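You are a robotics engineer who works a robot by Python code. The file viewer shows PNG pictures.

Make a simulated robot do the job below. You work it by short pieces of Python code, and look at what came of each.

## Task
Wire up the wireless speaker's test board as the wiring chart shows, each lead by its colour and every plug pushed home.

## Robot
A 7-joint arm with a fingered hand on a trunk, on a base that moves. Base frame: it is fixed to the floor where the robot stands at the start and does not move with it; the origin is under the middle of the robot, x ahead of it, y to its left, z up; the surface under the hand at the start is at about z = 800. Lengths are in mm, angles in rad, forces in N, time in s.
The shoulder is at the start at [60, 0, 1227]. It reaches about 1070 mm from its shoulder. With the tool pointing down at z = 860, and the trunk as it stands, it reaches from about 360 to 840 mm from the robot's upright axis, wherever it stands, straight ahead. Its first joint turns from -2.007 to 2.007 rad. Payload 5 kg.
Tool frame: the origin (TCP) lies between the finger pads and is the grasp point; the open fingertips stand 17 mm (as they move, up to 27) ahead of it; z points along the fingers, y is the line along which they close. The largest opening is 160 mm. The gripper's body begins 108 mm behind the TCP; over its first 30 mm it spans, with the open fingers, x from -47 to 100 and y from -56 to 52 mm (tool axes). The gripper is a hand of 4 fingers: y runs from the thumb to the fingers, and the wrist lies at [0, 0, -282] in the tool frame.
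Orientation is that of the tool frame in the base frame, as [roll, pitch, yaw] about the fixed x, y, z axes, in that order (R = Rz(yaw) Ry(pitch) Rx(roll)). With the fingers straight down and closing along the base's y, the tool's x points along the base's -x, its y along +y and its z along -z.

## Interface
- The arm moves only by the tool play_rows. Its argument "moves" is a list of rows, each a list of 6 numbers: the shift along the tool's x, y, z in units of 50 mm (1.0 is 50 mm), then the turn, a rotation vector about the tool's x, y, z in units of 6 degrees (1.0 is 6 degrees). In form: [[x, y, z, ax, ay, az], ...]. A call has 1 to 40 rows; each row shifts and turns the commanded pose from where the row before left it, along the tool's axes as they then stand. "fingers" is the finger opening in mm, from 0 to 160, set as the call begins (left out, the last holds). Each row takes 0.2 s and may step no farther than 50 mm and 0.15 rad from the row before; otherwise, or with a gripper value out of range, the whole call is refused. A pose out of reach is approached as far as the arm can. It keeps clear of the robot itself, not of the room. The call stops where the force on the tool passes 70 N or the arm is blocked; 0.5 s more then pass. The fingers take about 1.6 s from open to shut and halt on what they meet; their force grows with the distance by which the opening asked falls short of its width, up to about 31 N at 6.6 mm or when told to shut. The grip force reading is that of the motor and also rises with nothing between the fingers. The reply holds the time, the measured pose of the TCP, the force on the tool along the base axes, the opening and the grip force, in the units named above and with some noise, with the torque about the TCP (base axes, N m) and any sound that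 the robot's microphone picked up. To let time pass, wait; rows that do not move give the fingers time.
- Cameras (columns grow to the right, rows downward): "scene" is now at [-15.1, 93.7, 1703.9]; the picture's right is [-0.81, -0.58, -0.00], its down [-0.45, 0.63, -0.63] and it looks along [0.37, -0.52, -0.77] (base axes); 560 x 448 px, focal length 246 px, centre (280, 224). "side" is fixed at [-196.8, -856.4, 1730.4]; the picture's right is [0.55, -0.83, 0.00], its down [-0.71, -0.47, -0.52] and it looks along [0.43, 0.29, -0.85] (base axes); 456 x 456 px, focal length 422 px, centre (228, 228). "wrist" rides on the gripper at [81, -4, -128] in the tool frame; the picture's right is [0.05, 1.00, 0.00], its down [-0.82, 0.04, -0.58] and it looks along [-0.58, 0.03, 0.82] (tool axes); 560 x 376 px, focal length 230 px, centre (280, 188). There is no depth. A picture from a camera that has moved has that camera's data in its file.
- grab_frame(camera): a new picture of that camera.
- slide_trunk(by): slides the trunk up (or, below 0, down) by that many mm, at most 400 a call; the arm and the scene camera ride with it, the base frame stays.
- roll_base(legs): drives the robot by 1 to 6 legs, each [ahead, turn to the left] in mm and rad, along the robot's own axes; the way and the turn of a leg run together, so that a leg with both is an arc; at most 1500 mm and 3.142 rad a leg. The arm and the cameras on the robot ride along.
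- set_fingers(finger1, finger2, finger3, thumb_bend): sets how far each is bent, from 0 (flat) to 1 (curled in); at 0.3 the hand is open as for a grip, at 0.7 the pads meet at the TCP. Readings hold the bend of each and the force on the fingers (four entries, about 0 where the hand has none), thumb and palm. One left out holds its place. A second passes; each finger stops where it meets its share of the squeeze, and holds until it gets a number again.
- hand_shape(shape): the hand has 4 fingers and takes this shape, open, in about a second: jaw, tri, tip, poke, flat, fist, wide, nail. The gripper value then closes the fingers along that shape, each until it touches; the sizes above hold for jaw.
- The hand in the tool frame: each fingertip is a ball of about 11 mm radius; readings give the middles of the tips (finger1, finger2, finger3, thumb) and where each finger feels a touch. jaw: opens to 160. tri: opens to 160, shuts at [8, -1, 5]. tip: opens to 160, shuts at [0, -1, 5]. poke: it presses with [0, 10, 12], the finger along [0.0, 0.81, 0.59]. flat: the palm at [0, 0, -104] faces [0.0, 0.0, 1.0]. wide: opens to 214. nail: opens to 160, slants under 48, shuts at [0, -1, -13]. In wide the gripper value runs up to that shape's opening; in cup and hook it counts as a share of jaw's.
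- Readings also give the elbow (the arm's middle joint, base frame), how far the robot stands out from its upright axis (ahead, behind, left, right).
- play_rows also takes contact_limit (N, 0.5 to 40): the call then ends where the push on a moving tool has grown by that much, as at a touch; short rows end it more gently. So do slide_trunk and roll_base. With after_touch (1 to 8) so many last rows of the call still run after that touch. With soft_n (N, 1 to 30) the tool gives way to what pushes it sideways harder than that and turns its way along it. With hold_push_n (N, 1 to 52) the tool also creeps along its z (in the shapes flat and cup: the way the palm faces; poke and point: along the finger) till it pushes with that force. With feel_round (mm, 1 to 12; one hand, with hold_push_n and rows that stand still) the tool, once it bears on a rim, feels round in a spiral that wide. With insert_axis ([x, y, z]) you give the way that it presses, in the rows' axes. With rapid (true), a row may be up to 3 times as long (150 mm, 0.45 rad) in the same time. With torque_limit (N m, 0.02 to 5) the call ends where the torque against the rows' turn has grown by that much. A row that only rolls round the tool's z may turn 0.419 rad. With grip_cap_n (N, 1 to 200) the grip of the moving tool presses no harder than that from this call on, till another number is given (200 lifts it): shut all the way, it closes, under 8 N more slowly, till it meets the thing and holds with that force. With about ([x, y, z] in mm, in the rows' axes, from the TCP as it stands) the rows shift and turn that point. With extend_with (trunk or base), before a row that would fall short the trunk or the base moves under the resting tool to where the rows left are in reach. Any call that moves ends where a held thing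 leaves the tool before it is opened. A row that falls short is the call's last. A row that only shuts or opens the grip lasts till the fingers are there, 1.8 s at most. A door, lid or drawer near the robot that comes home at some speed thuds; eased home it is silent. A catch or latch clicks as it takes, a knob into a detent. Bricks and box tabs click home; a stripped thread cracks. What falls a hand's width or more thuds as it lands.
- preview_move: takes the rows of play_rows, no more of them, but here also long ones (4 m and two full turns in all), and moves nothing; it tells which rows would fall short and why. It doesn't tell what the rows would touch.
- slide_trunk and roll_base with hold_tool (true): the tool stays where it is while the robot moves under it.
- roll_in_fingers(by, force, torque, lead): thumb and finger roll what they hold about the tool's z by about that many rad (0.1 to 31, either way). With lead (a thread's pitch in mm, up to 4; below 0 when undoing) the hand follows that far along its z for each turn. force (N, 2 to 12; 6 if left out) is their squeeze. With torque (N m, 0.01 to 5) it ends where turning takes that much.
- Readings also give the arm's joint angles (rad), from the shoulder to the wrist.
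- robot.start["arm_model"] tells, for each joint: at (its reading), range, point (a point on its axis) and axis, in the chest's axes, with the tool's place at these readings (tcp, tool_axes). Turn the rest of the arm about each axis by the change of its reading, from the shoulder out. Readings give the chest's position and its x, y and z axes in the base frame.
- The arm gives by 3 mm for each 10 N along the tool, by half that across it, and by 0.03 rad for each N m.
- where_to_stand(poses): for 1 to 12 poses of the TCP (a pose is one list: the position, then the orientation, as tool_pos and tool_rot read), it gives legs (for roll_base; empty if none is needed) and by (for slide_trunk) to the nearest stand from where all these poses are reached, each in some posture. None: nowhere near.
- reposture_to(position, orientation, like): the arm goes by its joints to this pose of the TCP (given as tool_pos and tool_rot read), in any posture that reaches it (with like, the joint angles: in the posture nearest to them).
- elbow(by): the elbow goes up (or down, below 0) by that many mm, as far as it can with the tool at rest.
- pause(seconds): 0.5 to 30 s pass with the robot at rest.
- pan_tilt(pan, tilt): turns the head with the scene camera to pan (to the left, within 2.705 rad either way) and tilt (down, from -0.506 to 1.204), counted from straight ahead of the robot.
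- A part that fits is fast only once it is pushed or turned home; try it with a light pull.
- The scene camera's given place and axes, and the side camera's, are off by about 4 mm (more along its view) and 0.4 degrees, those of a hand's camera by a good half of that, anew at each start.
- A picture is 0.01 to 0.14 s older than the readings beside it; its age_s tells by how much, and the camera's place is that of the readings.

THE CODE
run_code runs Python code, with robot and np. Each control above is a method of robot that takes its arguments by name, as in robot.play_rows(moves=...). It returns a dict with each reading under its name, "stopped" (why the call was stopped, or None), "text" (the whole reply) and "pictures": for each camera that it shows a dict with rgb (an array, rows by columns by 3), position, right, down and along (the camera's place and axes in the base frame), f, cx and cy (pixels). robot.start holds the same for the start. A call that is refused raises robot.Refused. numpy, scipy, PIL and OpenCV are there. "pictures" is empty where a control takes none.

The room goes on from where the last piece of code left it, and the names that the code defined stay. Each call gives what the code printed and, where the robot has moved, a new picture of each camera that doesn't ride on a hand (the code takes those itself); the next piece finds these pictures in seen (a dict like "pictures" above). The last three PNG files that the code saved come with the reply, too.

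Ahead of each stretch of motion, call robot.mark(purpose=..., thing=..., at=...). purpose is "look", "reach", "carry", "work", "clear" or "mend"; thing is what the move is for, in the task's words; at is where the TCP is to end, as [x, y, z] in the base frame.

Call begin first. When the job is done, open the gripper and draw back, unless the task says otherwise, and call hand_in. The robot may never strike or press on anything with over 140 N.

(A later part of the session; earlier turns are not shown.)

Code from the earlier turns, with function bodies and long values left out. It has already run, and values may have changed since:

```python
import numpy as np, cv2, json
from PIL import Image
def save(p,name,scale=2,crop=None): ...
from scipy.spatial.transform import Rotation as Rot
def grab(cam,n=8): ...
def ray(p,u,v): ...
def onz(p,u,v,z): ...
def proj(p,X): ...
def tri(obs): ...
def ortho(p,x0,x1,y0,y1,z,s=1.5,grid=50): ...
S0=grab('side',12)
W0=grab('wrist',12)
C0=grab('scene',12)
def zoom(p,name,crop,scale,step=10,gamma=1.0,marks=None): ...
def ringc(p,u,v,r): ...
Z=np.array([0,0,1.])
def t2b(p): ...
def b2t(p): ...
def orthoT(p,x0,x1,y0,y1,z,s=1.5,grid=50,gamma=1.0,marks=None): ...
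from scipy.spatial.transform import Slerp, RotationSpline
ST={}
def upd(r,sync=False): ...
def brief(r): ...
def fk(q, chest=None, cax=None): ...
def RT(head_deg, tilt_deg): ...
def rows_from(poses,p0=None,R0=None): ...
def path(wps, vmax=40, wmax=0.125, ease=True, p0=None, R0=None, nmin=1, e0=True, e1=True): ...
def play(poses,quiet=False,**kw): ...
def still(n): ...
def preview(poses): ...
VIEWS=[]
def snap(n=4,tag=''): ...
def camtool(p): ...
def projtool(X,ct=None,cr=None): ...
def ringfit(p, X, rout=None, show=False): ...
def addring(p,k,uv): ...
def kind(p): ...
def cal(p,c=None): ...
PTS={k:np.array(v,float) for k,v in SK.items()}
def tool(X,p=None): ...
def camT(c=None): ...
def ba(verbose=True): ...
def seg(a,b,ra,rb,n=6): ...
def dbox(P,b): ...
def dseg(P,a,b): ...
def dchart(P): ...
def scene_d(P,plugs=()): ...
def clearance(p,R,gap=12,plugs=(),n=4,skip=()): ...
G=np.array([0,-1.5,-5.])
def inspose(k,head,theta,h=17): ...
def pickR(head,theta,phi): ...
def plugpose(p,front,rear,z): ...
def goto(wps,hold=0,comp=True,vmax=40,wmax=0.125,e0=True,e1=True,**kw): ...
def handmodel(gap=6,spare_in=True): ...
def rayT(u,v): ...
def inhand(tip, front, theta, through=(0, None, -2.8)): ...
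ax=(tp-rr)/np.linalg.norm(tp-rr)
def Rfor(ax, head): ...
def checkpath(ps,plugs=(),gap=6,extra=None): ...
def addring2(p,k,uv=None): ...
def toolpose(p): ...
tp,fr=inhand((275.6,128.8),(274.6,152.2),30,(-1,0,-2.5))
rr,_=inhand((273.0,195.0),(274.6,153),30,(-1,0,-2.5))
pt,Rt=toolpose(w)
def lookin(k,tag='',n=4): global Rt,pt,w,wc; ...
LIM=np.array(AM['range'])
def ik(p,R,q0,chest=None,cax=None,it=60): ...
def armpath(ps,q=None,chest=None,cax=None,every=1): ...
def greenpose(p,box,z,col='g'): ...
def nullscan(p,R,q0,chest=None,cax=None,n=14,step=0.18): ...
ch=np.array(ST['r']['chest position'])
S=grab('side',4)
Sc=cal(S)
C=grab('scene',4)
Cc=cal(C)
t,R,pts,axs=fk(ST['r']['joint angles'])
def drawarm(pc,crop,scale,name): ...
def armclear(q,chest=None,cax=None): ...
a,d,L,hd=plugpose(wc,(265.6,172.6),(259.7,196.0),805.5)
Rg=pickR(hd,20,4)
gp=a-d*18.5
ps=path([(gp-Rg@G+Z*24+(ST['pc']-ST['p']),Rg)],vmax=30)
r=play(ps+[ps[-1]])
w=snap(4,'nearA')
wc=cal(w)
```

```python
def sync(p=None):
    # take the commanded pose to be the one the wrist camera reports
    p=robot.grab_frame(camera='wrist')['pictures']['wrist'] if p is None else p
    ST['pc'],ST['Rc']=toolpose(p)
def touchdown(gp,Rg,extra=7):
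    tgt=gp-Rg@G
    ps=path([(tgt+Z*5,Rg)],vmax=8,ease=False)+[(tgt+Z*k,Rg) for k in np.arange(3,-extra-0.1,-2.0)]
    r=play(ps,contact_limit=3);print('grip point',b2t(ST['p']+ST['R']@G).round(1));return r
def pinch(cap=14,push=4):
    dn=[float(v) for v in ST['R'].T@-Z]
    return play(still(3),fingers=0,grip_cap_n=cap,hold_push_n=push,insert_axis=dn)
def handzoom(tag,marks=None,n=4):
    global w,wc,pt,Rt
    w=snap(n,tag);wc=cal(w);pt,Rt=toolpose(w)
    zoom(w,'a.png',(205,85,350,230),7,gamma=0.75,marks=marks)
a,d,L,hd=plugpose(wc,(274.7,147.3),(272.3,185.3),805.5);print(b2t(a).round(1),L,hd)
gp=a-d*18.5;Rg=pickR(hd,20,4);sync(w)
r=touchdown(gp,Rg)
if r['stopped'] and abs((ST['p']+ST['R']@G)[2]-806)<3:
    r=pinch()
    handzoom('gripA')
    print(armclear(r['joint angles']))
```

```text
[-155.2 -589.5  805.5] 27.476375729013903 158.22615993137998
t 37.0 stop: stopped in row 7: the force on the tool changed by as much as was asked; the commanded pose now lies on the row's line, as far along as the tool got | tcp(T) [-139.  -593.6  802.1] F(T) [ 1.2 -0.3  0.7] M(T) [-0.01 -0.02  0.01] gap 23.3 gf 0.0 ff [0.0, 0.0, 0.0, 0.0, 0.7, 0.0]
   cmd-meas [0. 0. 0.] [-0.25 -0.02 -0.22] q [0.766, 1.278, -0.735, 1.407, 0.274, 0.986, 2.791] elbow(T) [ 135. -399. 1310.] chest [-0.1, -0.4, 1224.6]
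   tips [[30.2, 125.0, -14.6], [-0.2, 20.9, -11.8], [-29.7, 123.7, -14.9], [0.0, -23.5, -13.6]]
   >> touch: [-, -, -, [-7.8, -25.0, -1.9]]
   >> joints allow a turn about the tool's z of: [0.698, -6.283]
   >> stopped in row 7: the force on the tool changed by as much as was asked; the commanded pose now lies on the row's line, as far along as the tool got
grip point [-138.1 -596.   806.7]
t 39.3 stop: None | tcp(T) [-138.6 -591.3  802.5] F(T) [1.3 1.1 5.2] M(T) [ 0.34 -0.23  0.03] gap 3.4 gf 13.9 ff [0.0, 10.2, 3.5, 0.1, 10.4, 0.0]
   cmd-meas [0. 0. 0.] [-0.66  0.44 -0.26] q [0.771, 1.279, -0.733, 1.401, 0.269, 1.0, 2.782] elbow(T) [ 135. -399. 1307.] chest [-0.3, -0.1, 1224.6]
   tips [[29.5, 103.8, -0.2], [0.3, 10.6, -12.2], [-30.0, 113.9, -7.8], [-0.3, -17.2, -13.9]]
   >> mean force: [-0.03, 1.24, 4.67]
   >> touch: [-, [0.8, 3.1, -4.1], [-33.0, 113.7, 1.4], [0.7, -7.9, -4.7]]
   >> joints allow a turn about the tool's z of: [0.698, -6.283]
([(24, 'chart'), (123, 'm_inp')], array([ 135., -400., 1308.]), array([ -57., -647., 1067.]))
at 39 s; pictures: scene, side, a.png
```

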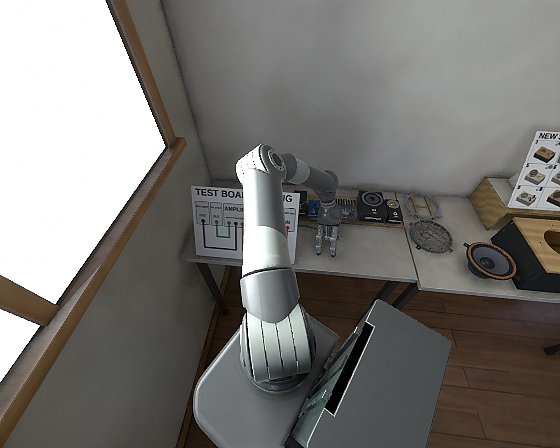

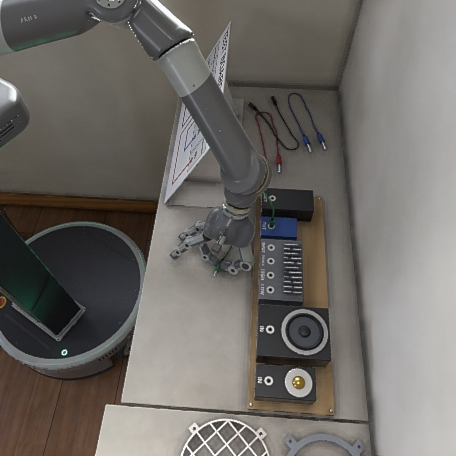

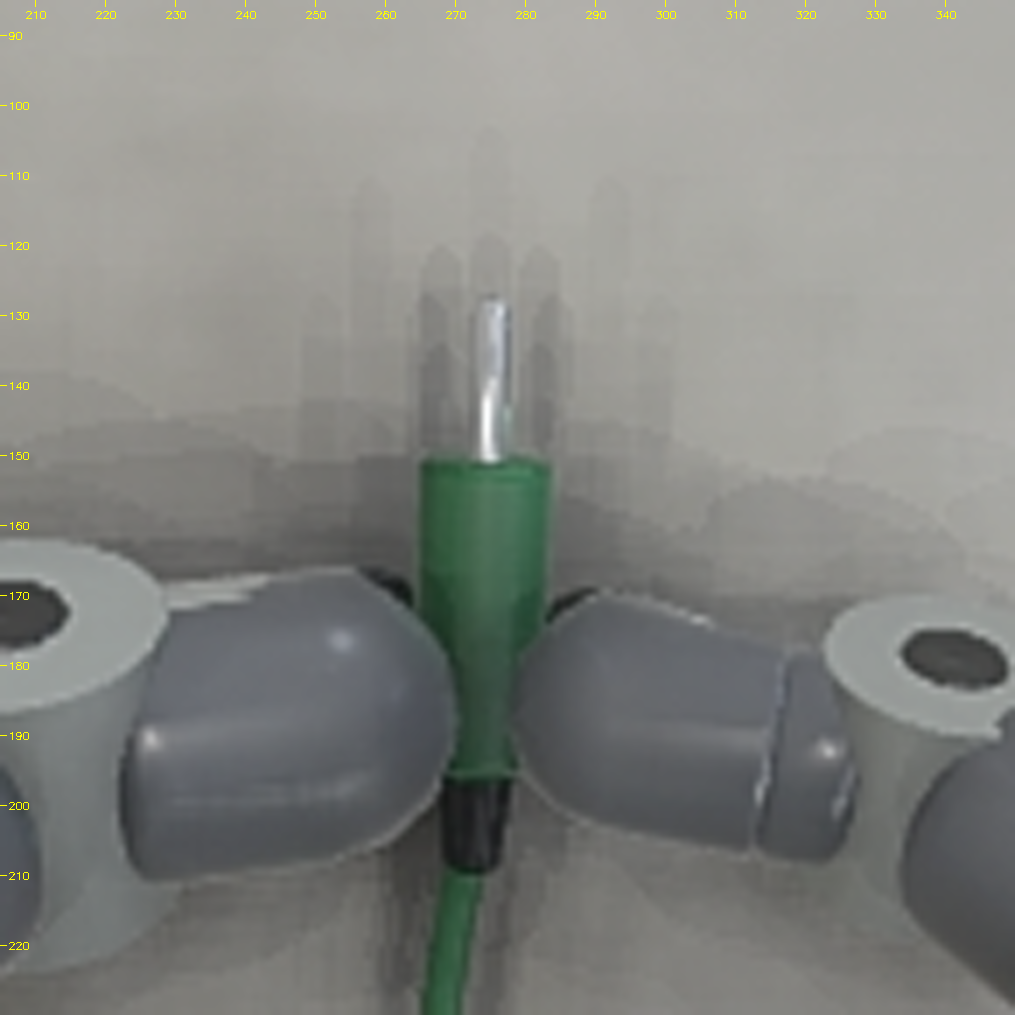

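```python
def heldfromtable(tipuv,frontuv,rearuv,z):
    global tp,fr,rr,ax
    tp,fr,rr=[(onz(wc,*uv,z)-pt)@Rt for uv in (tipuv,frontuv,rearuv)]
    ax=(tp-rr)/np.linalg.norm(tp-rr)
    print('tip',tp.round(1),'front',fr.round(1),'rear',rr.round(1),'pin',np.linalg.norm(tp-fr).round(1),'body',np.linalg.norm(fr-rr).round(1),'ax',ax.round(3),'theta',np.degrees(np.arctan2(ax[2],ax[0])).round(1))
heldfromtable((275.5,127.2),(274.4,150.8),(273.4,195),805.5)
for head in (115,120,125,130,135,140):
    R=Rfor(ax,head);p=t2b(PTS['inp']+[0,0,4])-R@fr
    print(head,clearance(p,R,6,['rec'],5,skip=[('tips','m_inp')]))
```

```text
tip [30.5 -3.   7.8] front [17.4 -3.2  3. ] rear [-9.2 -2.7 -6.5] pin 14.0 body 28.3 ax [ 0.94  -0.007  0.34 ] theta 19.9
115 [(10.0, 'hubs', 'm_inp'), (10.0, 'spare', 'm_rec'), (13.0, 'spare', 'm_bat'), (17.0, 'thumb', 'm_inp'), (18.0, 'f2', 'm_inp')]
120 [(10.0, 'hubs', 'm_inp'), (16.0, 'hubs', 'fins'), (17.0, 'thumb', 'm_inp'), (18.0, 'f2', 'm_inp'), (18.0, 'spare', 'm_rec')]
125 [(10.0, 'hubs', 'm_inp'), (13.0, 'hubs', 'fins'), (15.0, 'thumb', 'fins'), (16.0, 'tips', 'fins'), (17.0, 'thumb', 'm_inp')]
130 [(10.0, 'hubs', 'fins'), (10.0, 'hubs', 'm_inp'), (12.0, 'thumb', 'fins'), (14.0, 'tips', 'fins'), (17.0, 'thumb', 'm_inp')]
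135 [(7.0, 'hubs', 'fins'), (10.0, 'hubs', 'm_inp'), (10.0, 'thumb', 'fins'), (11.0, 'tips', 'fins'), (17.0, 'thumb', 'm_inp')]
140 [(4.0, 'hubs', 'fins'), (8.0, 'thumb', 'fins'), (9.0, 'tips', 'fins'), (10.0, 'hubs', 'm_inp'), (17.0, 'thumb', 'm_inp')]
at 39 s; pictures: none, as the robot has not moved
```

```python
Ri=Rfor(ax,128);pin=t2b(PTS['inp']+[0,0,13])-Ri@tp
robot.mark(purpose='carry',thing='green lead, second plug, to amplifier INPUT',at=list(pin))
sync(w);p0=ST['pc'].copy();R0=ST['Rc'].copy()
Rm=Slerp([0,1],Rot.from_matrix([R0,Ri]))
lift=[(p0+Z*k,R0) for k in (4,12,22)]
wps=[(p0+t2b([-2,-8,70]),Rm(0.2).as_matrix()),(t2b([-128,-655,915]),Rm(0.6).as_matrix()),(pin+t2b([-5,12,22]),Rm(0.92).as_matrix()),(pin,Ri)]
ps=lift+path(wps,vmax=25,wmax=0.12,p0=lift[-1][0],R0=R0,e0=False);checkpath(ps,['rec'],extra=tp);armpath(ps);preview(ps)
r=play(ps+[ps[-1]]*2)
def overlook(k,tag):
    global S,Sc
    handzoom(tag,n=6)
    zoom(w,'a.png',(205,70,350,230),7,gamma=0.75,marks=np.r_[proj(wc,t2b(PTS[k]))[None],projtool(np.array([tp,fr,rr]),*camT())])
    save(w,'w.png',2)
    print('tip',b2t(pt+Rt@tp).round(1),'socket',PTS[k].round(1),'axis',b2t(Rt@ax).round(3),'px',projtool(np.array([tp,fr,rr]),*camT()).round(1).tolist())
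    S=grab('side',6);Sc=cal(S);c=proj(Sc,t2b(PTS[k])).astype(int)
    zoom(S,'s.png',(c[0]-55,c[1]-55,c[0]+35,c[1]+35),10,gamma=0.7,marks=proj(Sc,np.array([tp,fr,rr])@Rt.T+pt))
overlook('inp','overInp')
```

```text
clear: [(-8.0, 'spare', 'table'), (-0.0, 'spare', 'table'), (10.0, 'spare', 'table'), (30.0, 'spare', 'table'), (47.0, 'spare', 'table'), (56.0, 'hubs', 'm_inp'), (62.0, 'hubs', 'm_inp'), (67.0, 'hubs', 'm_inp'), (70.0, 'hubs', 'm_inp'), (69, 'held', 'm_inp'), (60, 'held', 'm_inp'), (50, 'held', 'm_inp'), (42, 'held', 'm_inp'), (36, 'held', 'm_inp'), (33, 'held', 'm_inp'), (32, 'held', 'm_inp'), (18, 'held', 'm_inp'), (10, 'held', 'm_inp')]
arm: [(26, 'chart', np.float64(0.0)), (32, 'chart', np.float64(0.0)), (38, 'chart', np.float64(0.0)), (74, 'chart', np.float64(0.0)), (101, 'chart', np.float64(0.0)), (125, 'chart', np.float64(0.0)), (144, 'chart', np.float64(0.0)), (162, 'chart', np.float64(0.0)), (177, 'chart', np.float64(0.0)), (190, 'chart', np.float64(0.0)), (200, 'chart', np.float64(0.0)), (208, 'chart', np.float64(0.0)), (201, 'm_woo', np.float64(0.0)), (188, 'm_woo', np.float64(0.0)), (173, 'm_woo', np.float64(0.0)), (158, 'm_woo', np.float64(0.0)), (138, 'm_woo', np.float64(0.0)), (128, 'table', np.float64(0.0))] 
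 q end [1.71 1.19 0.08 1.52 1.31 1.25 1.69] elbow [-171. -329. 1332.] wrist [-266. -509.  993.]
every row is in reach
fingertips at the last pose, as now bent (base frame): [[292.0, -577.0, 868.0], [255.0, -662.0, 900.0], [309.0, -572.0, 927.0], [242.0, -687.0, 901.0]]
t 41.2 stop: stopped in row 7: the held thing left the tool; the commanded pose is now the measured one | tcp(T) [-140.4 -598.7  863.2] F(T) [-0.8 -0.5  0.8] M(T) [-0.03  0.01  0.  ] gap 0.3 gf 8.9 ff [0.1, 0.1, 0.0, 0.0, 0.0, 0.0]
   cmd-meas [0. 0. 0.] [0. 0. 0.] q [0.888, 1.045, -0.658, 1.557, 0.424, 0.93, 2.623] elbow(T) [  86. -377. 1390.] chest [0.3, -0.7, 1224.6]
   tips [[30.5, 95.1, 5.5], [-0.2, 6.2, -13.7], [-29.8, 95.2, 4.7], [-0.1, -13.2, -14.8]]
   >> joints allow a turn about the tool's z of: [1.047, -6.283]
   >> stopped in row 7: the held thing left the tool; the commanded pose is now the measured one
tip [-169.2 -588.7  858.3] socket [-107.1 -717.2  852.9] axis [-0.876  0.417 -0.242] px [[275.5, 127.2], [274.4, 150.8], [273.4, 195.0]]
at 41 s; pictures: scene, side, a.png, w.png, s.png
```

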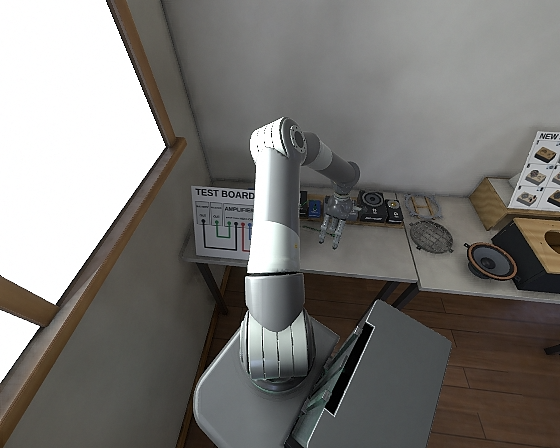

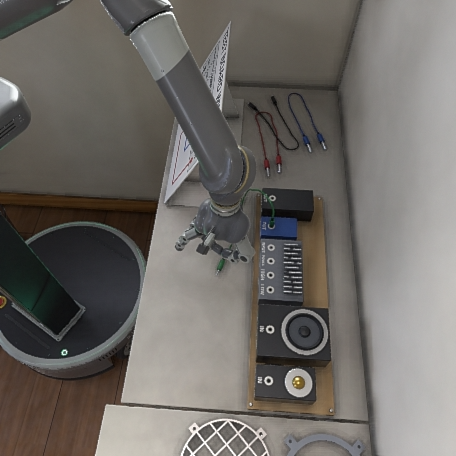

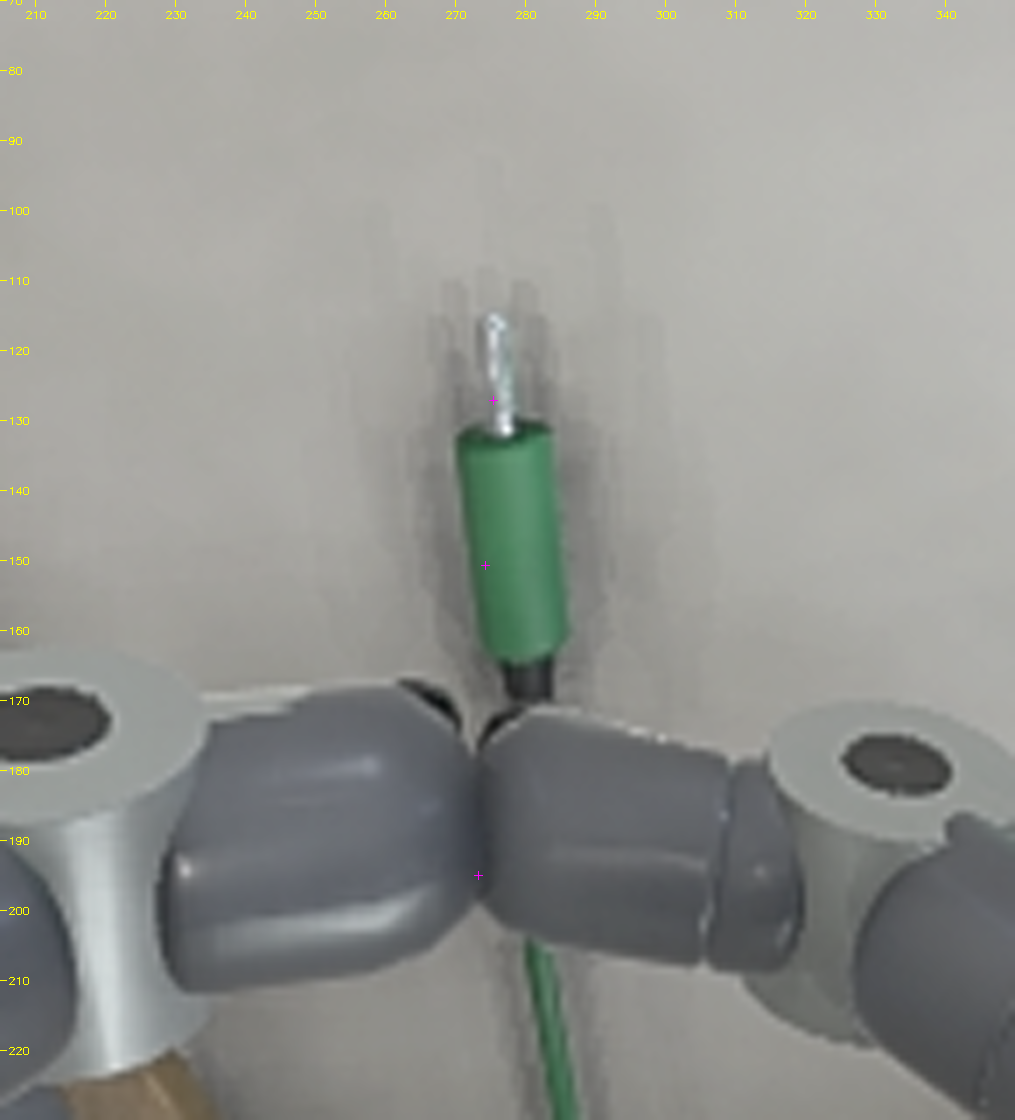

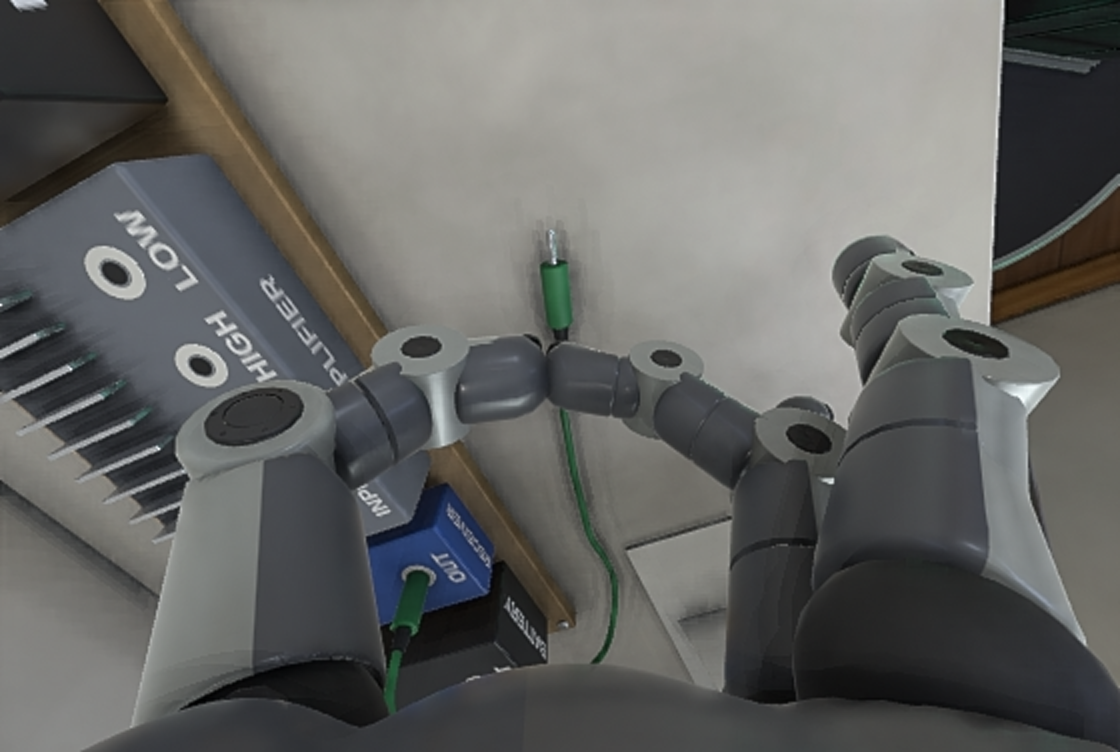

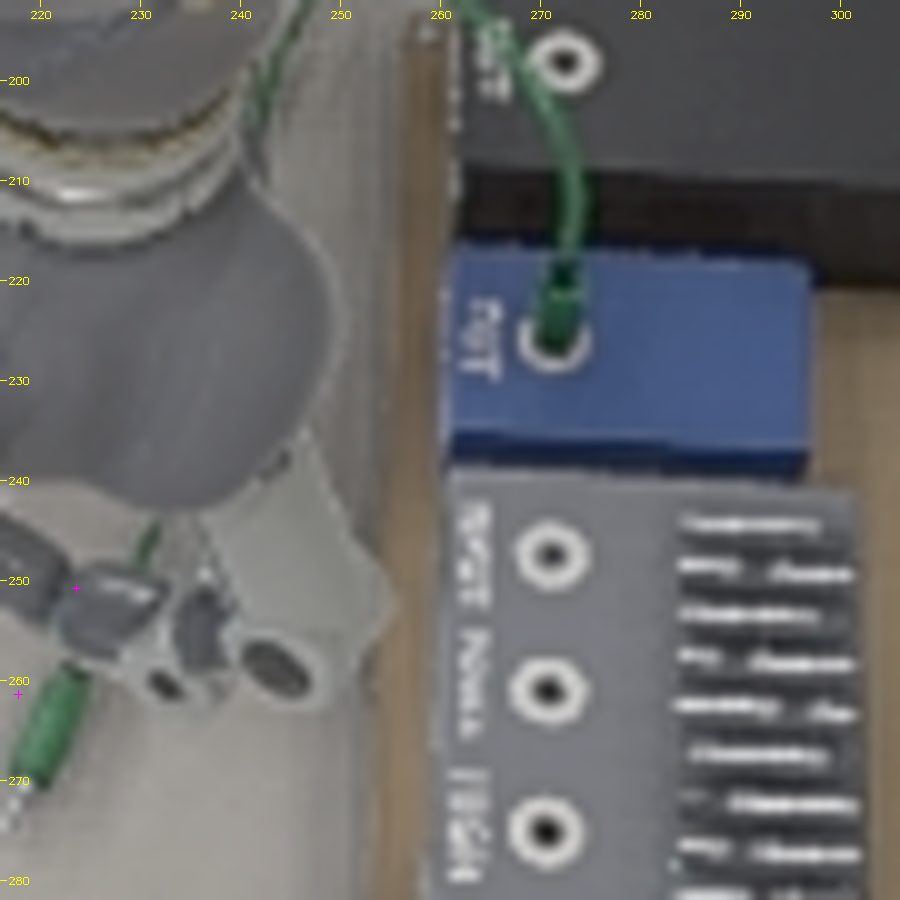

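```python
print('before',b2t(a).round(1),hd)
a2,d2,L2,hd2=plugpose(wc,(276.8,131.6),(279.8,162.8),805.5);print('now',b2t(a2).round(1),L2,hd2)
vg=[v for v in VIEWS if v['tag']=='gripA'][0];print('gripped',b2t(onz(cal(vg),274.4,150.8,805.5)).round(1))
print(r['text'])
zoom(w,'a.png',(225,150,325,215),12,gamma=0.6)
zoom(Sc,'s.png',(205,235,255,285),20,gamma=0.7);
```

```text
before [-155.2 -589.5  805.5] 158.22615993137998
now [-152.7 -594.7  805.5] 28.246456823005495 162.0724039778881
gripped [-156.  -588.6  805.5]
time: 41.2
tool_pos: [170.2, -590.9, 863.2]
tool_rot: [3.136, -0.101, -3.078]
wrist_force: [-0.5, -0.8, 0.8]
moment: [-0.03, 0.0, 0.0]
finger_gap: 0.3
gripper_force: 8.9
shape: nail
bend: [0.26, 0.76, 0.27, 0.87]
finger forces: [0.1, 0.1, 0.0, 0.0, 0.0, 0.0]
fingertips: [[30.5, 95.1, 5.5], [-0.2, 6.2, -13.7], [-29.8, 95.2, 4.7], [-0.1, -13.2, -14.8]]
joint angles: [0.888, 1.045, -0.658, 1.557, 0.424, 0.93, 2.623]
elbow: [259.5, -286.2, 1389.9]
joints allow a turn about the tool's z of: [1.047, -6.283]
trunk travel left (down, up): [-833.0, 157.0]
robot x, y, heading: [-1.9, 0.8, -0.004]
stands out: [343.0, 302.0, 345.0, 674.0]
chest position: [0.3, -0.7, 1224.6]
chest axes: [[1.0, 0.0002, -0.0002], [-0.0002, 1.0, 0.0003], [0.0002, -0.0003, 1.0]]
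head pan, tilt: [-0.949, 0.885]
stopped in row 7: the held thing left the tool; the commanded pose is now the measured one
at 41 s; pictures: a.png, s.png
```

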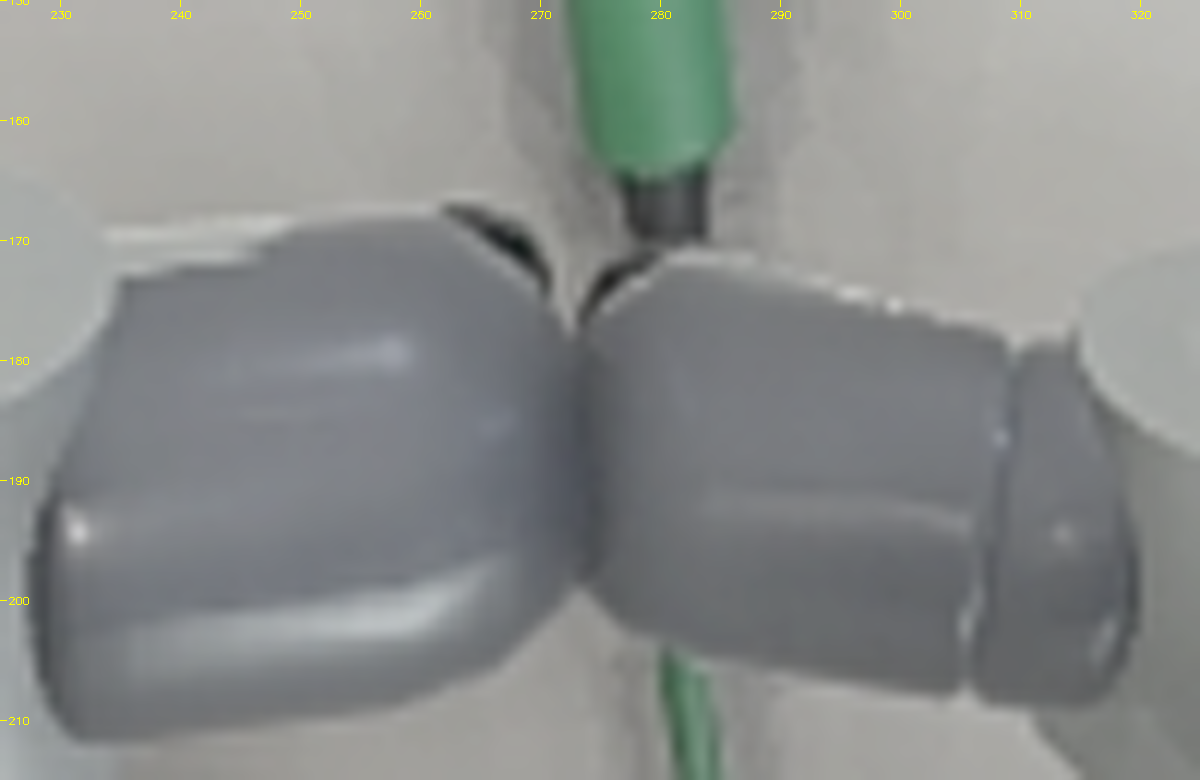

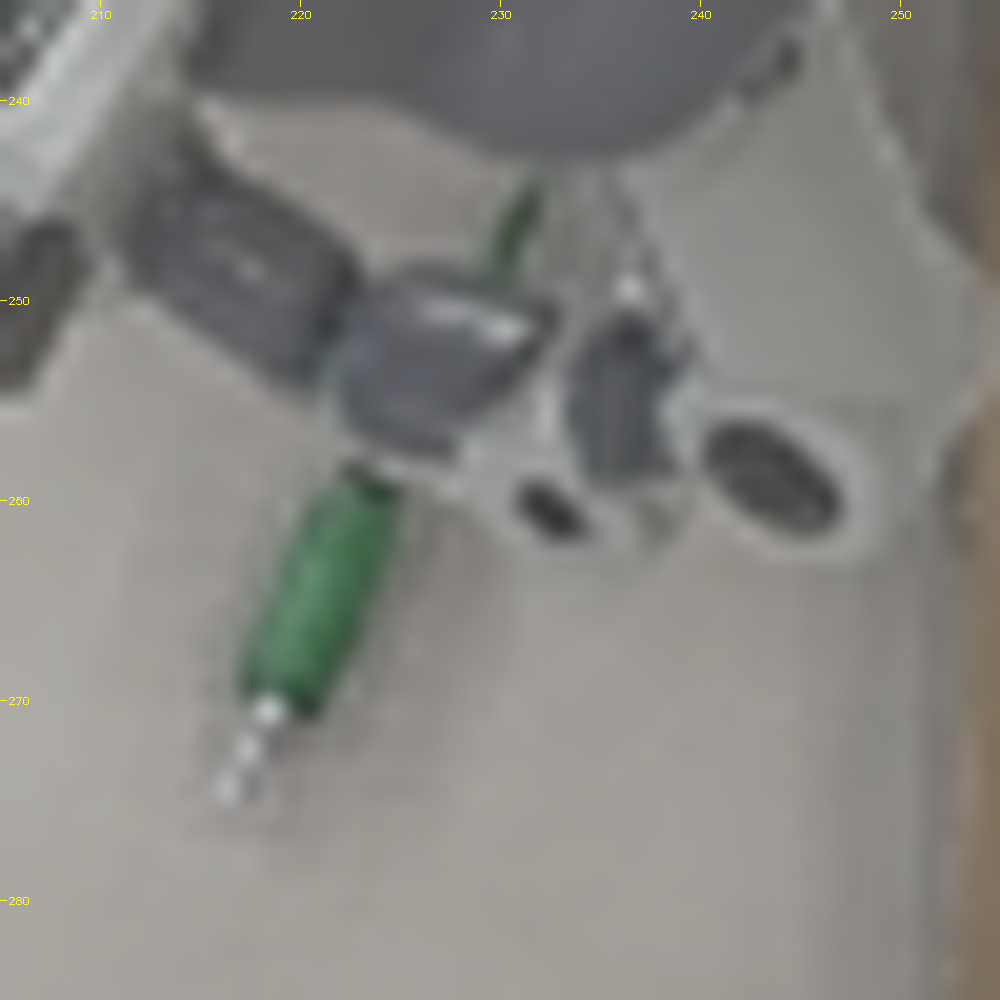

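```python
Cq=dict(C0)
X,e=tri([(cal(S0),218,140),(cal(W0),254,331),(cal(C0),299.8,193.6)]);print('chart corner',b2t(X).round(1),e)
X,e=tri([(cal(S0),230.6,21.5),(cal(C0),191.2,186.2)]);print('chart corner L',b2t(X).round(1),e)
a,d,L,hd=a2,d2,L2,hd2
gp=a-d*17.0
q0=[0.771, 1.279, -0.733, 1.401, 0.269, 1.0, 2.782]
for h_ in (156,159,162):
  for th in (20,22,24):
    Rg=pickR(h_,th,4.5);q,e=ik(gp-Rg@G,Rg,q0);print(h_,th,q.round(2),armclear(q)[0][0],clearance(gp-Rg@G,Rg,18,['rec'],2,skip=['table']))
```

```text
chart corner [  32.4 -584.7 1062.6] [array([ 0.65, -1.01]), array([-0.05,  0.01]), array([0.39, 0.56])]
chart corner L [ 452.1 -581.6 1061.9] [array([ 0.18, -0.4 ]), array([0.16, 0.24])]
156 20 [ 0.78  1.3  -0.74  1.37  0.27  1.04  2.82] (23, 'chart') [(3.0, 'thumb', 'm_inp'), (19.0, 'thumb', 'board')]
156 22 [ 0.76  1.32 -0.76  1.35  0.25  1.05  2.84] (16, 'chart') [(3.0, 'thumb', 'm_inp'), (18.0, 'thumb', 'board')]
156 24 [ 0.74  1.34 -0.78  1.34  0.23  1.07  2.86] (10, 'chart') [(2.0, 'thumb', 'm_inp'), (18.0, 'thumb', 'board')]
159 20 [ 0.77  1.29 -0.73  1.39  0.27  1.    2.78] (21, 'chart') [(3.0, 'thumb', 'm_inp'), (19.0, 'thumb', 'board')]
159 22 [ 0.75  1.31 -0.75  1.37  0.25  1.01  2.81] (14, 'chart') [(3.0, 'thumb', 'm_inp'), (18.0, 'thumb', 'board')]
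159 24 [ 0.73  1.33 -0.77  1.36  0.23  1.03  2.83] (7, 'chart') [(2.0, 'thumb', 'm_inp'), (17.0, 'thumb', 'board')]
162 20 [ 0.77  1.28 -0.72  1.41  0.27  0.96  2.75] (20, 'chart') [(3.0, 'thumb', 'm_inp'), (18.0, 'thumb', 'board')]
162 22 [ 0.74  1.3  -0.74  1.4   0.25  0.97  2.78] (12, 'chart') [(3.0, 'thumb', 'm_inp'), (18.0, 'thumb', 'board')]
162 24 [ 0.72  1.31 -0.76  1.39  0.23  0.98  2.8 ] (5, 'chart') [(2.0, 'thumb', 'm_inp'), (17.0, 'thumb', 'board')]
at 41 s; pictures: none, as the robot has not moved
```

```python
robot.mark(purpose='mend',thing='green lead, second plug (slipped, take it again)',at=list(gp))
Rg=pickR(160,23,4.5);sync(w)
ps=path([(gp-Rg@G+Z*15,Rg)],vmax=14,wmax=0.08,nmin=5)
r=play(ps,fingers=20);print(armclear(r['joint angles']))
handzoom('nearA2',n=3);zoom(w,'a.png',(205,100,350,230),7,gamma=0.75,marks=proj(wc,np.array([a,gp,a-d*L])));
```

```text
t 43.0 stop: None | tcp(T) [-139.  -596.6  816. ] F(T) [ 0.6 -0.3 -0.6] M(T) [ 0.03 -0.01  0.01] gap 19.5 gf 0.1 ff [0.0, 0.0, 0.0, 0.0, 0.1, 0.0]
   cmd-meas [ 1.2 -0.9  0. ] [-0.08 -0.03 -0.52] q [0.721, 1.288, -0.782, 1.401, 0.248, 1.018, 2.777] elbow(T) [ 152. -398. 1306.] chest [0.1, -0.5, 1224.6]
   tips [[30.1, 124.8, -15.0], [0.0, 20.5, -11.4], [-29.9, 119.5, -9.8], [-0.4, -22.7, -14.3]]
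   >> joints allow a turn about the tool's z of: [0.873, -6.283]
([(21, 'chart'), (131, 'm_inp')], array([ 152., -397., 1306.]), array([ -42., -652., 1076.]))
at 43 s; pictures: scene, side, a.png
```

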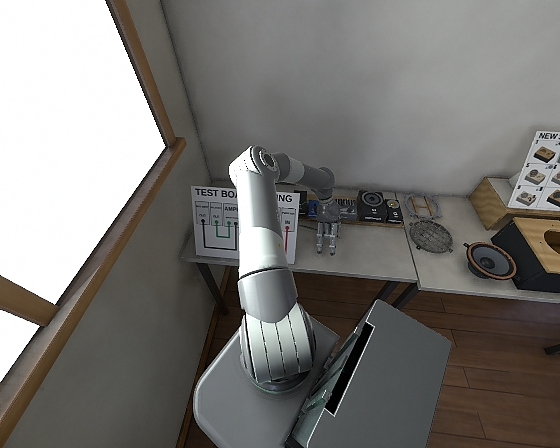

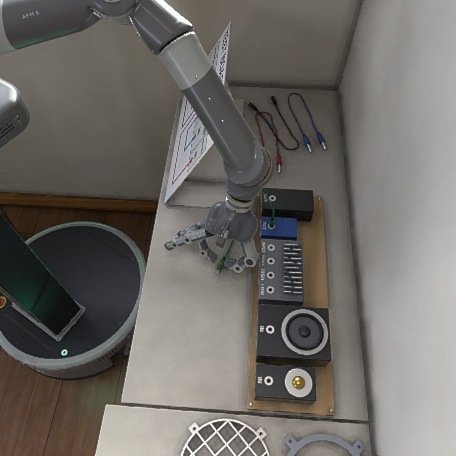

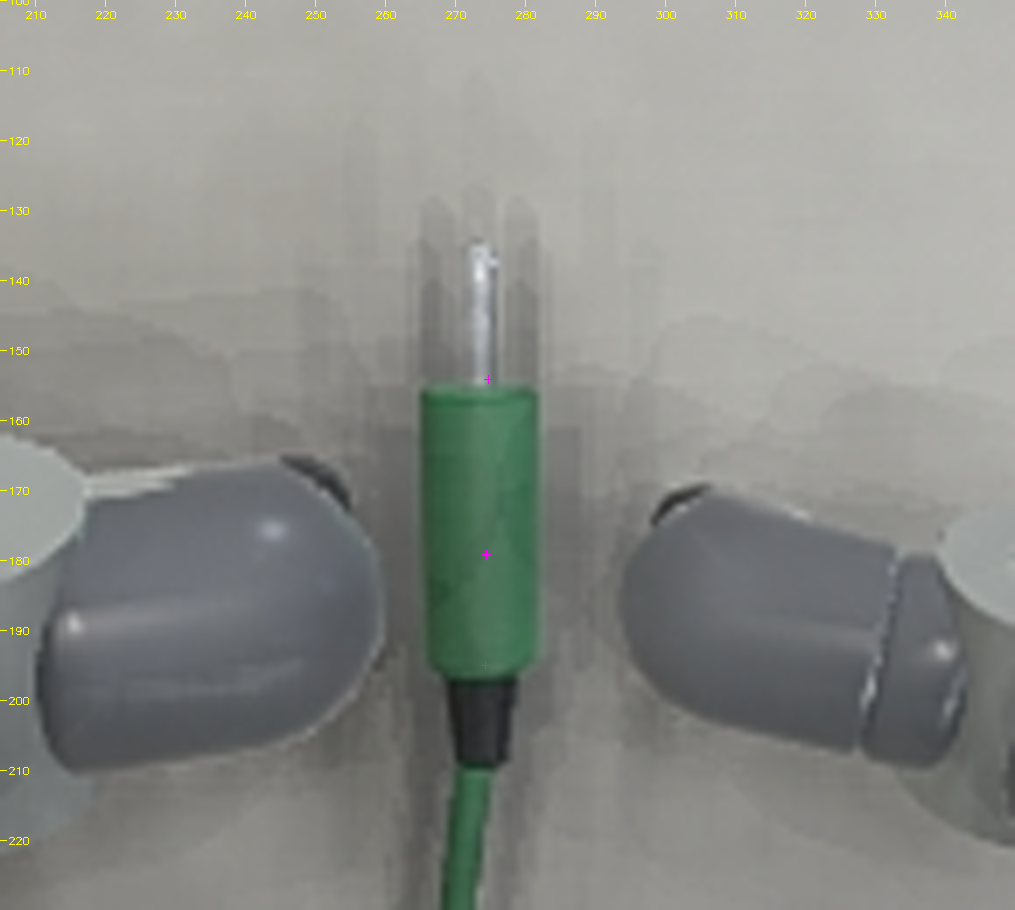

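```python
a,d,L,hd=plugpose(wc,(273.5,155.3),(273.8,195.6),805.5);print(b2t(a).round(1),L,hd)
gp=a-d*17.0;sync(w)
r=touchdown(gp,Rg)
if r['stopped'] and abs((ST['p']+ST['R']@G)[2]-806)<3:
    r=pinch(7,4);print(r['bend'])
    handzoom('gripA2')
    print(armclear(r['joint angles']))
```

```text
[-152.2 -595.8  805.5] 27.8536294834765 163.07810661213674
t 44.8 stop: stopped in row 7: the force on the tool changed by as much as was asked; the commanded pose now lies on the row's line, as far along as the tool got | tcp(T) [-138.  -597.   803.1] F(T) [0.4 0.3 0.8] M(T) [-0.05 -0.01  0.03] gap 19.6 gf 0.1 ff [0.1, 0.1, 0.2, 0.0, 1.0, 0.1]
   cmd-meas [0. 0. 0.] [ 0.    0.07 -0.02] q [0.714, 1.335, -0.803, 1.375, 0.297, 1.026, 2.766] elbow(T) [ 156. -398. 1288.] chest [0.0, 0.6, 1226.3]
   tips [[30.1, 124.8, -15.0], [0.0, 20.5, -11.4], [-30.4, 122.6, -13.6], [-0.4, -22.7, -14.3]]
   >> touch: [-, -, -, [-8.2, -24.0, -2.7]]
   >> joints allow a turn about the tool's z of: [0.698, -6.283]
   >> stopped in row 7: the force on the tool changed by as much as was asked; the commanded pose now lies on the row's line, as far along as the tool got
grip point [-136.8 -599.5  807.6]
t 46.8 stop: None | tcp(T) [-136.6 -596.1  802.6] F(T) [0.4 1.1 4.6] M(T) [ 0.34 -0.28 -0.02] gap 3.5 gf 6.6 ff [0.0, 5.9, 3.6, 0.0, 6.5, 0.1]
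   cmd-meas [0. 0. 0.] [-0.58  0.5   0.04] q [0.717, 1.335, -0.801, 1.37, 0.29, 1.042, 2.759] elbow(T) [ 156. -402. 1290.] chest [0.0, 0.9, 1226.3]
   tips [[30.3, 102.4, 0.6], [-0.3, 11.3, -12.3], [-30.5, 116.1, -7.7], [0.3, -16.4, -13.4]]
   >> mean force: [-0.17, 0.97, 4.48]
   >> touch: [-, [0.2, 4.0, -4.0], [-34.4, 114.8, 0.3], [2.8, -6.9, -4.2]]
   >> joints allow a turn about the tool's z of: [0.698, -6.283]
[0.2, 0.74, 0.09, 0.59]
([(10, 'chart'), (118, 'm_inp')], array([ 155., -398., 1290.]), array([ -41., -655., 1062.]))
at 47 s; pictures: scene, side, a.png
```

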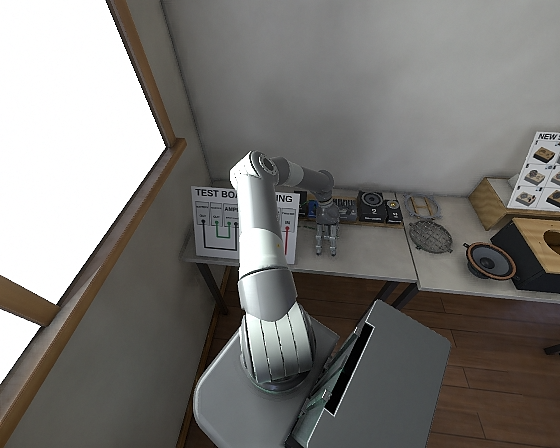

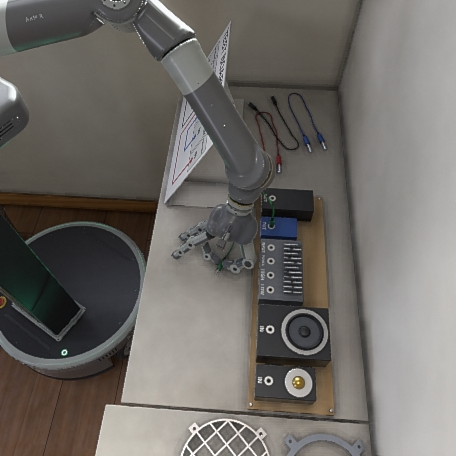

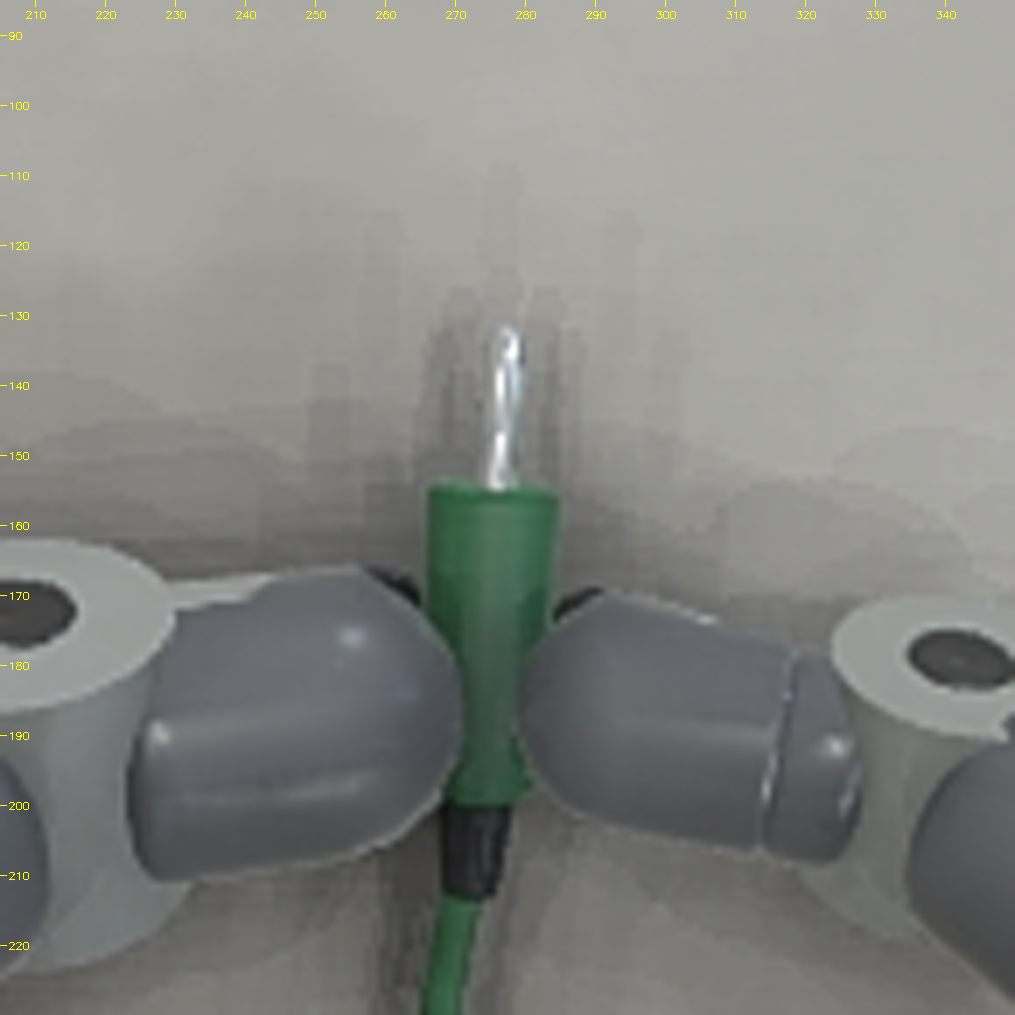

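```python
heldfromtable((277.4,131.4),(275.5,154.6),(273.0,198.7),805.5)
Ri=Rfor(ax,128);pin=t2b(PTS['inp']+[0,0,13])-Ri@tp
robot.mark(purpose='carry',thing='green lead, second plug, to amplifier INPUT',at=list(pin))
sync(w);p0=ST['pc'].copy();R0=ST['Rc'].copy()
r=play([(p0+Z*k,R0) for k in (4,11,18,24)]);print(r['bend'])
handzoom('liftA',marks=projtool(np.array([tp,fr,rr]),*camT()))
S=grab('side',8);Sc=cal(S);zoom(S,'s.png',(200,240,250,290),20,gamma=0.7,marks=proj(Sc,np.array([tp,fr,rr])@Rt.T+pt));
```

```text
tip [27.8 -1.8  8.3] front [14.9 -2.4  2.9] rear [-11.   -2.9  -8.1] pin 14.0 body 28.2 ax [0.921 0.026 0.389] theta 22.9
t 48.1 stop: None | tcp(T) [-138.5 -595.3  825.2] F(T) [-0.1 -0.  -0.1] M(T) [ 0.02 -0.02  0.  ] gap 3.6 gf 2.8 ff [0.0, 2.7, 0.1, 0.1, 2.7, 0.1]
   cmd-meas [ 3.  -2.2  1.4] [ 0.51 -0.28  0.03] q [0.698, 1.295, -0.82, 1.407, 0.283, 1.045, 2.747] elbow(T) [ 161. -393. 1306.] chest [0.1, 0.5, 1226.3]
   tips [[29.5, 105.9, -1.0], [-0.3, 11.3, -12.3], [-28.7, 108.4, -2.2], [0.3, -16.4, -13.4]]
   >> touch: [-, [0.4, 4.1, -3.5], -, [0.5, -7.4, -3.8]]
   >> joints allow a turn about the tool's z of: [0.873, -6.283]
[0.17, 0.74, 0.14, 0.6]
at 48 s; pictures: scene, side, a.png, s.png
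```

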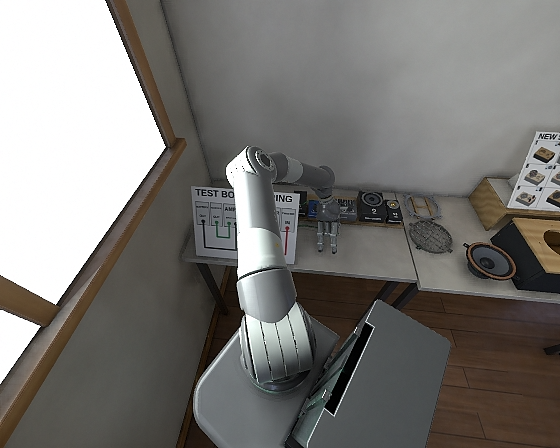

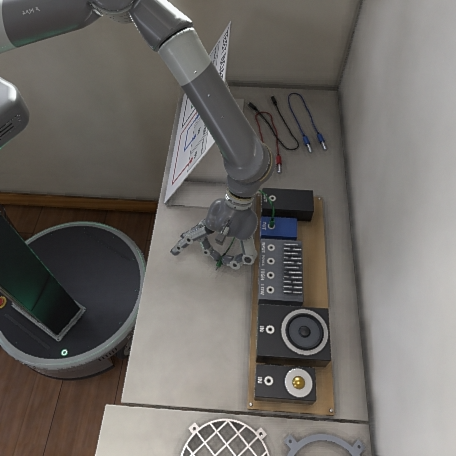

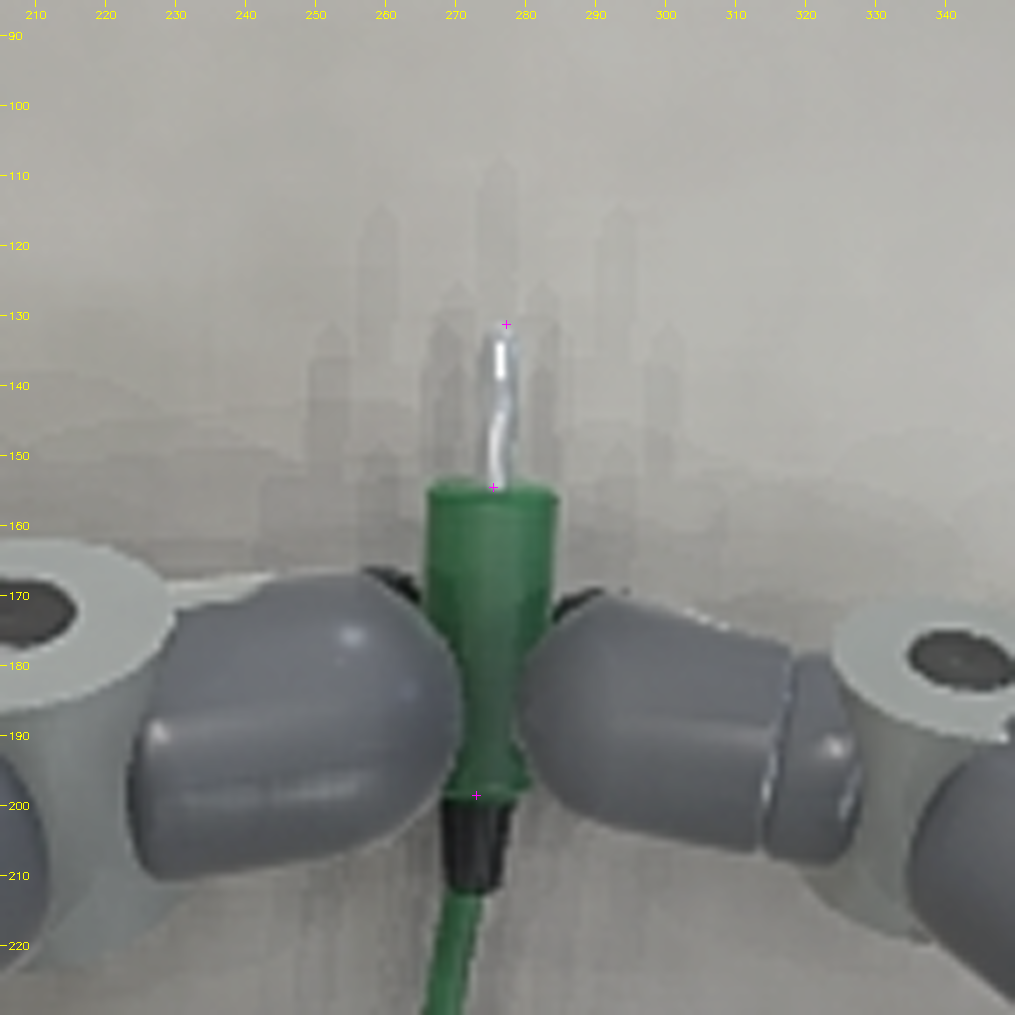

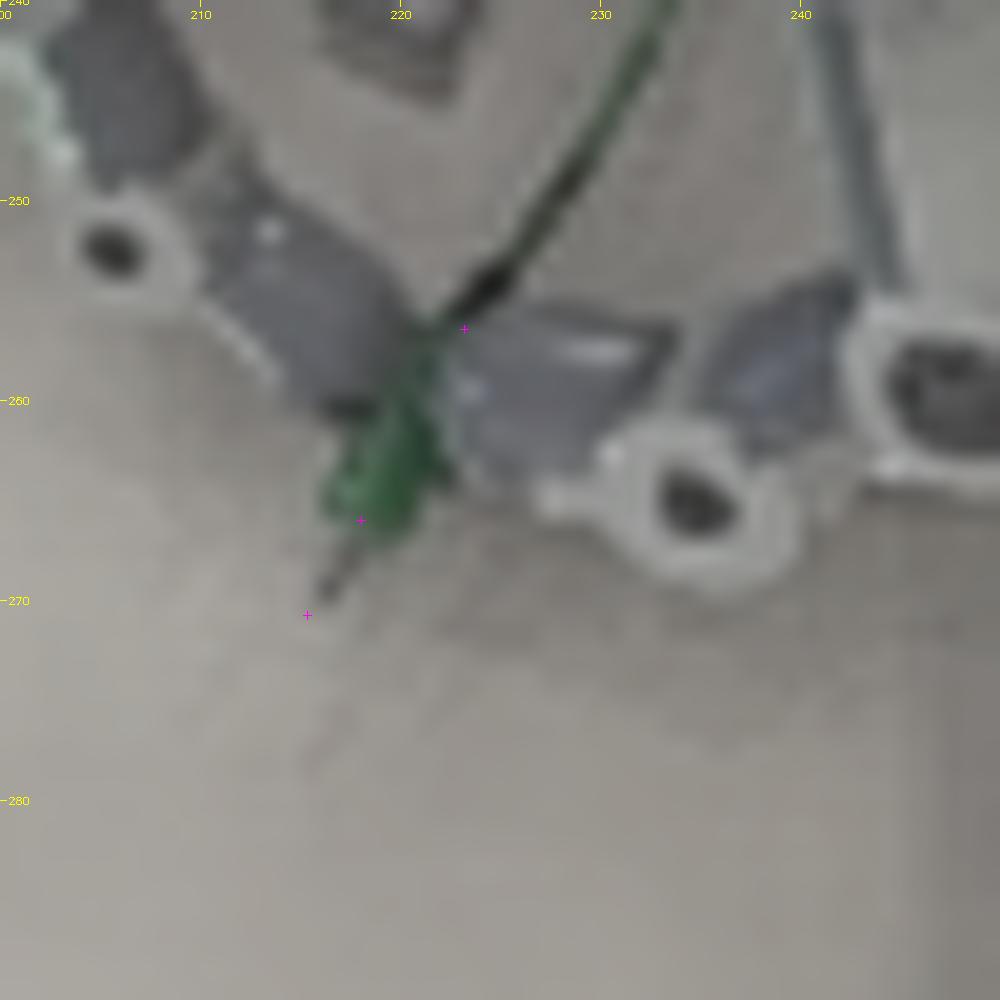

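```python
sync(w);p0=ST['pc'].copy();R0=ST['Rc'].copy()
heldax=ax.copy();tp=tp+[0,-0.5,0];ax=(tp-rr)/np.linalg.norm(tp-rr)
Ri=Rfor(ax,128);pin=t2b(PTS['inp']+[0,0,13])-Ri@tp
Rm=Slerp([0,1],Rot.from_matrix([R0,Ri]))
wps=[(p0+t2b([-2,-6,45]),Rm(0.2).as_matrix()),(t2b([-128,-655,910]),Rm(0.6).as_matrix()),(pin+t2b([-5,12,20]),Rm(0.92).as_matrix()),(pin,Ri)]
ps=path(wps,vmax=25,wmax=0.12);checkpath(ps,['rec'],extra=tp)
r=play(ps+[ps[-1]]*1)
overlook('inp','overInp')
```

```text
clear: [(15.0, 'spare', 'table'), (28.0, 'spare', 'table'), (44.0, 'spare', 'table'), (52.0, 'hubs', 'm_inp'), (58.0, 'hubs', 'm_inp'), (63.0, 'hubs', 'm_inp'), (67.0, 'hubs', 'm_inp'), (66.0, 'tips', 'm_inp'), (57, 'held', 'm_inp'), (48, 'held', 'm_inp'), (40, 'held', 'm_inp'), (34, 'held', 'm_inp'), (31, 'held', 'm_inp'), (30, 'held', 'm_inp'), (18, 'held', 'm_inp'), (10, 'held', 'm_inp')]
t 52.0 stop: None | tcp(T) [-103.9 -718.2  895.2] F(T) [-0.2 -0.1 -0.1] M(T) [-0.01  0.    0.05] gap 3.1 gf 4.1 ff [0.0, 2.7, 0.0, 0.0, 2.8, 0.0]
   cmd-meas [ 0.9  0.2 -0.6] [ 0.15 -0.2  -0.13] q [1.616, 1.168, -0.028, 1.527, 1.351, 1.281, 1.681] elbow(T) [-143. -346. 1344.] chest [0.0, 0.4, 1226.0]
   tips [[29.5, 105.9, -1.0], [-0.3, 11.3, -12.3], [-30.2, 104.6, -0.9], [0.3, -16.4, -13.4]]
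   >> touch: [-, [-3.7, 4.4, -1.3], -, [-0.1, -7.1, -2.1]]
   >> joints allow a turn about the tool's z of: [1.222, -4.712]
tip [-107.1 -718.   866.6] socket [-107.1 -717.2  852.9] axis [-0.003 -0.002 -1.   ] px [[276.6, 131.4], [275.5, 154.6], [273.0, 198.7]]
at 52 s; pictures: scene, side, a.png, w.png, s.png
```

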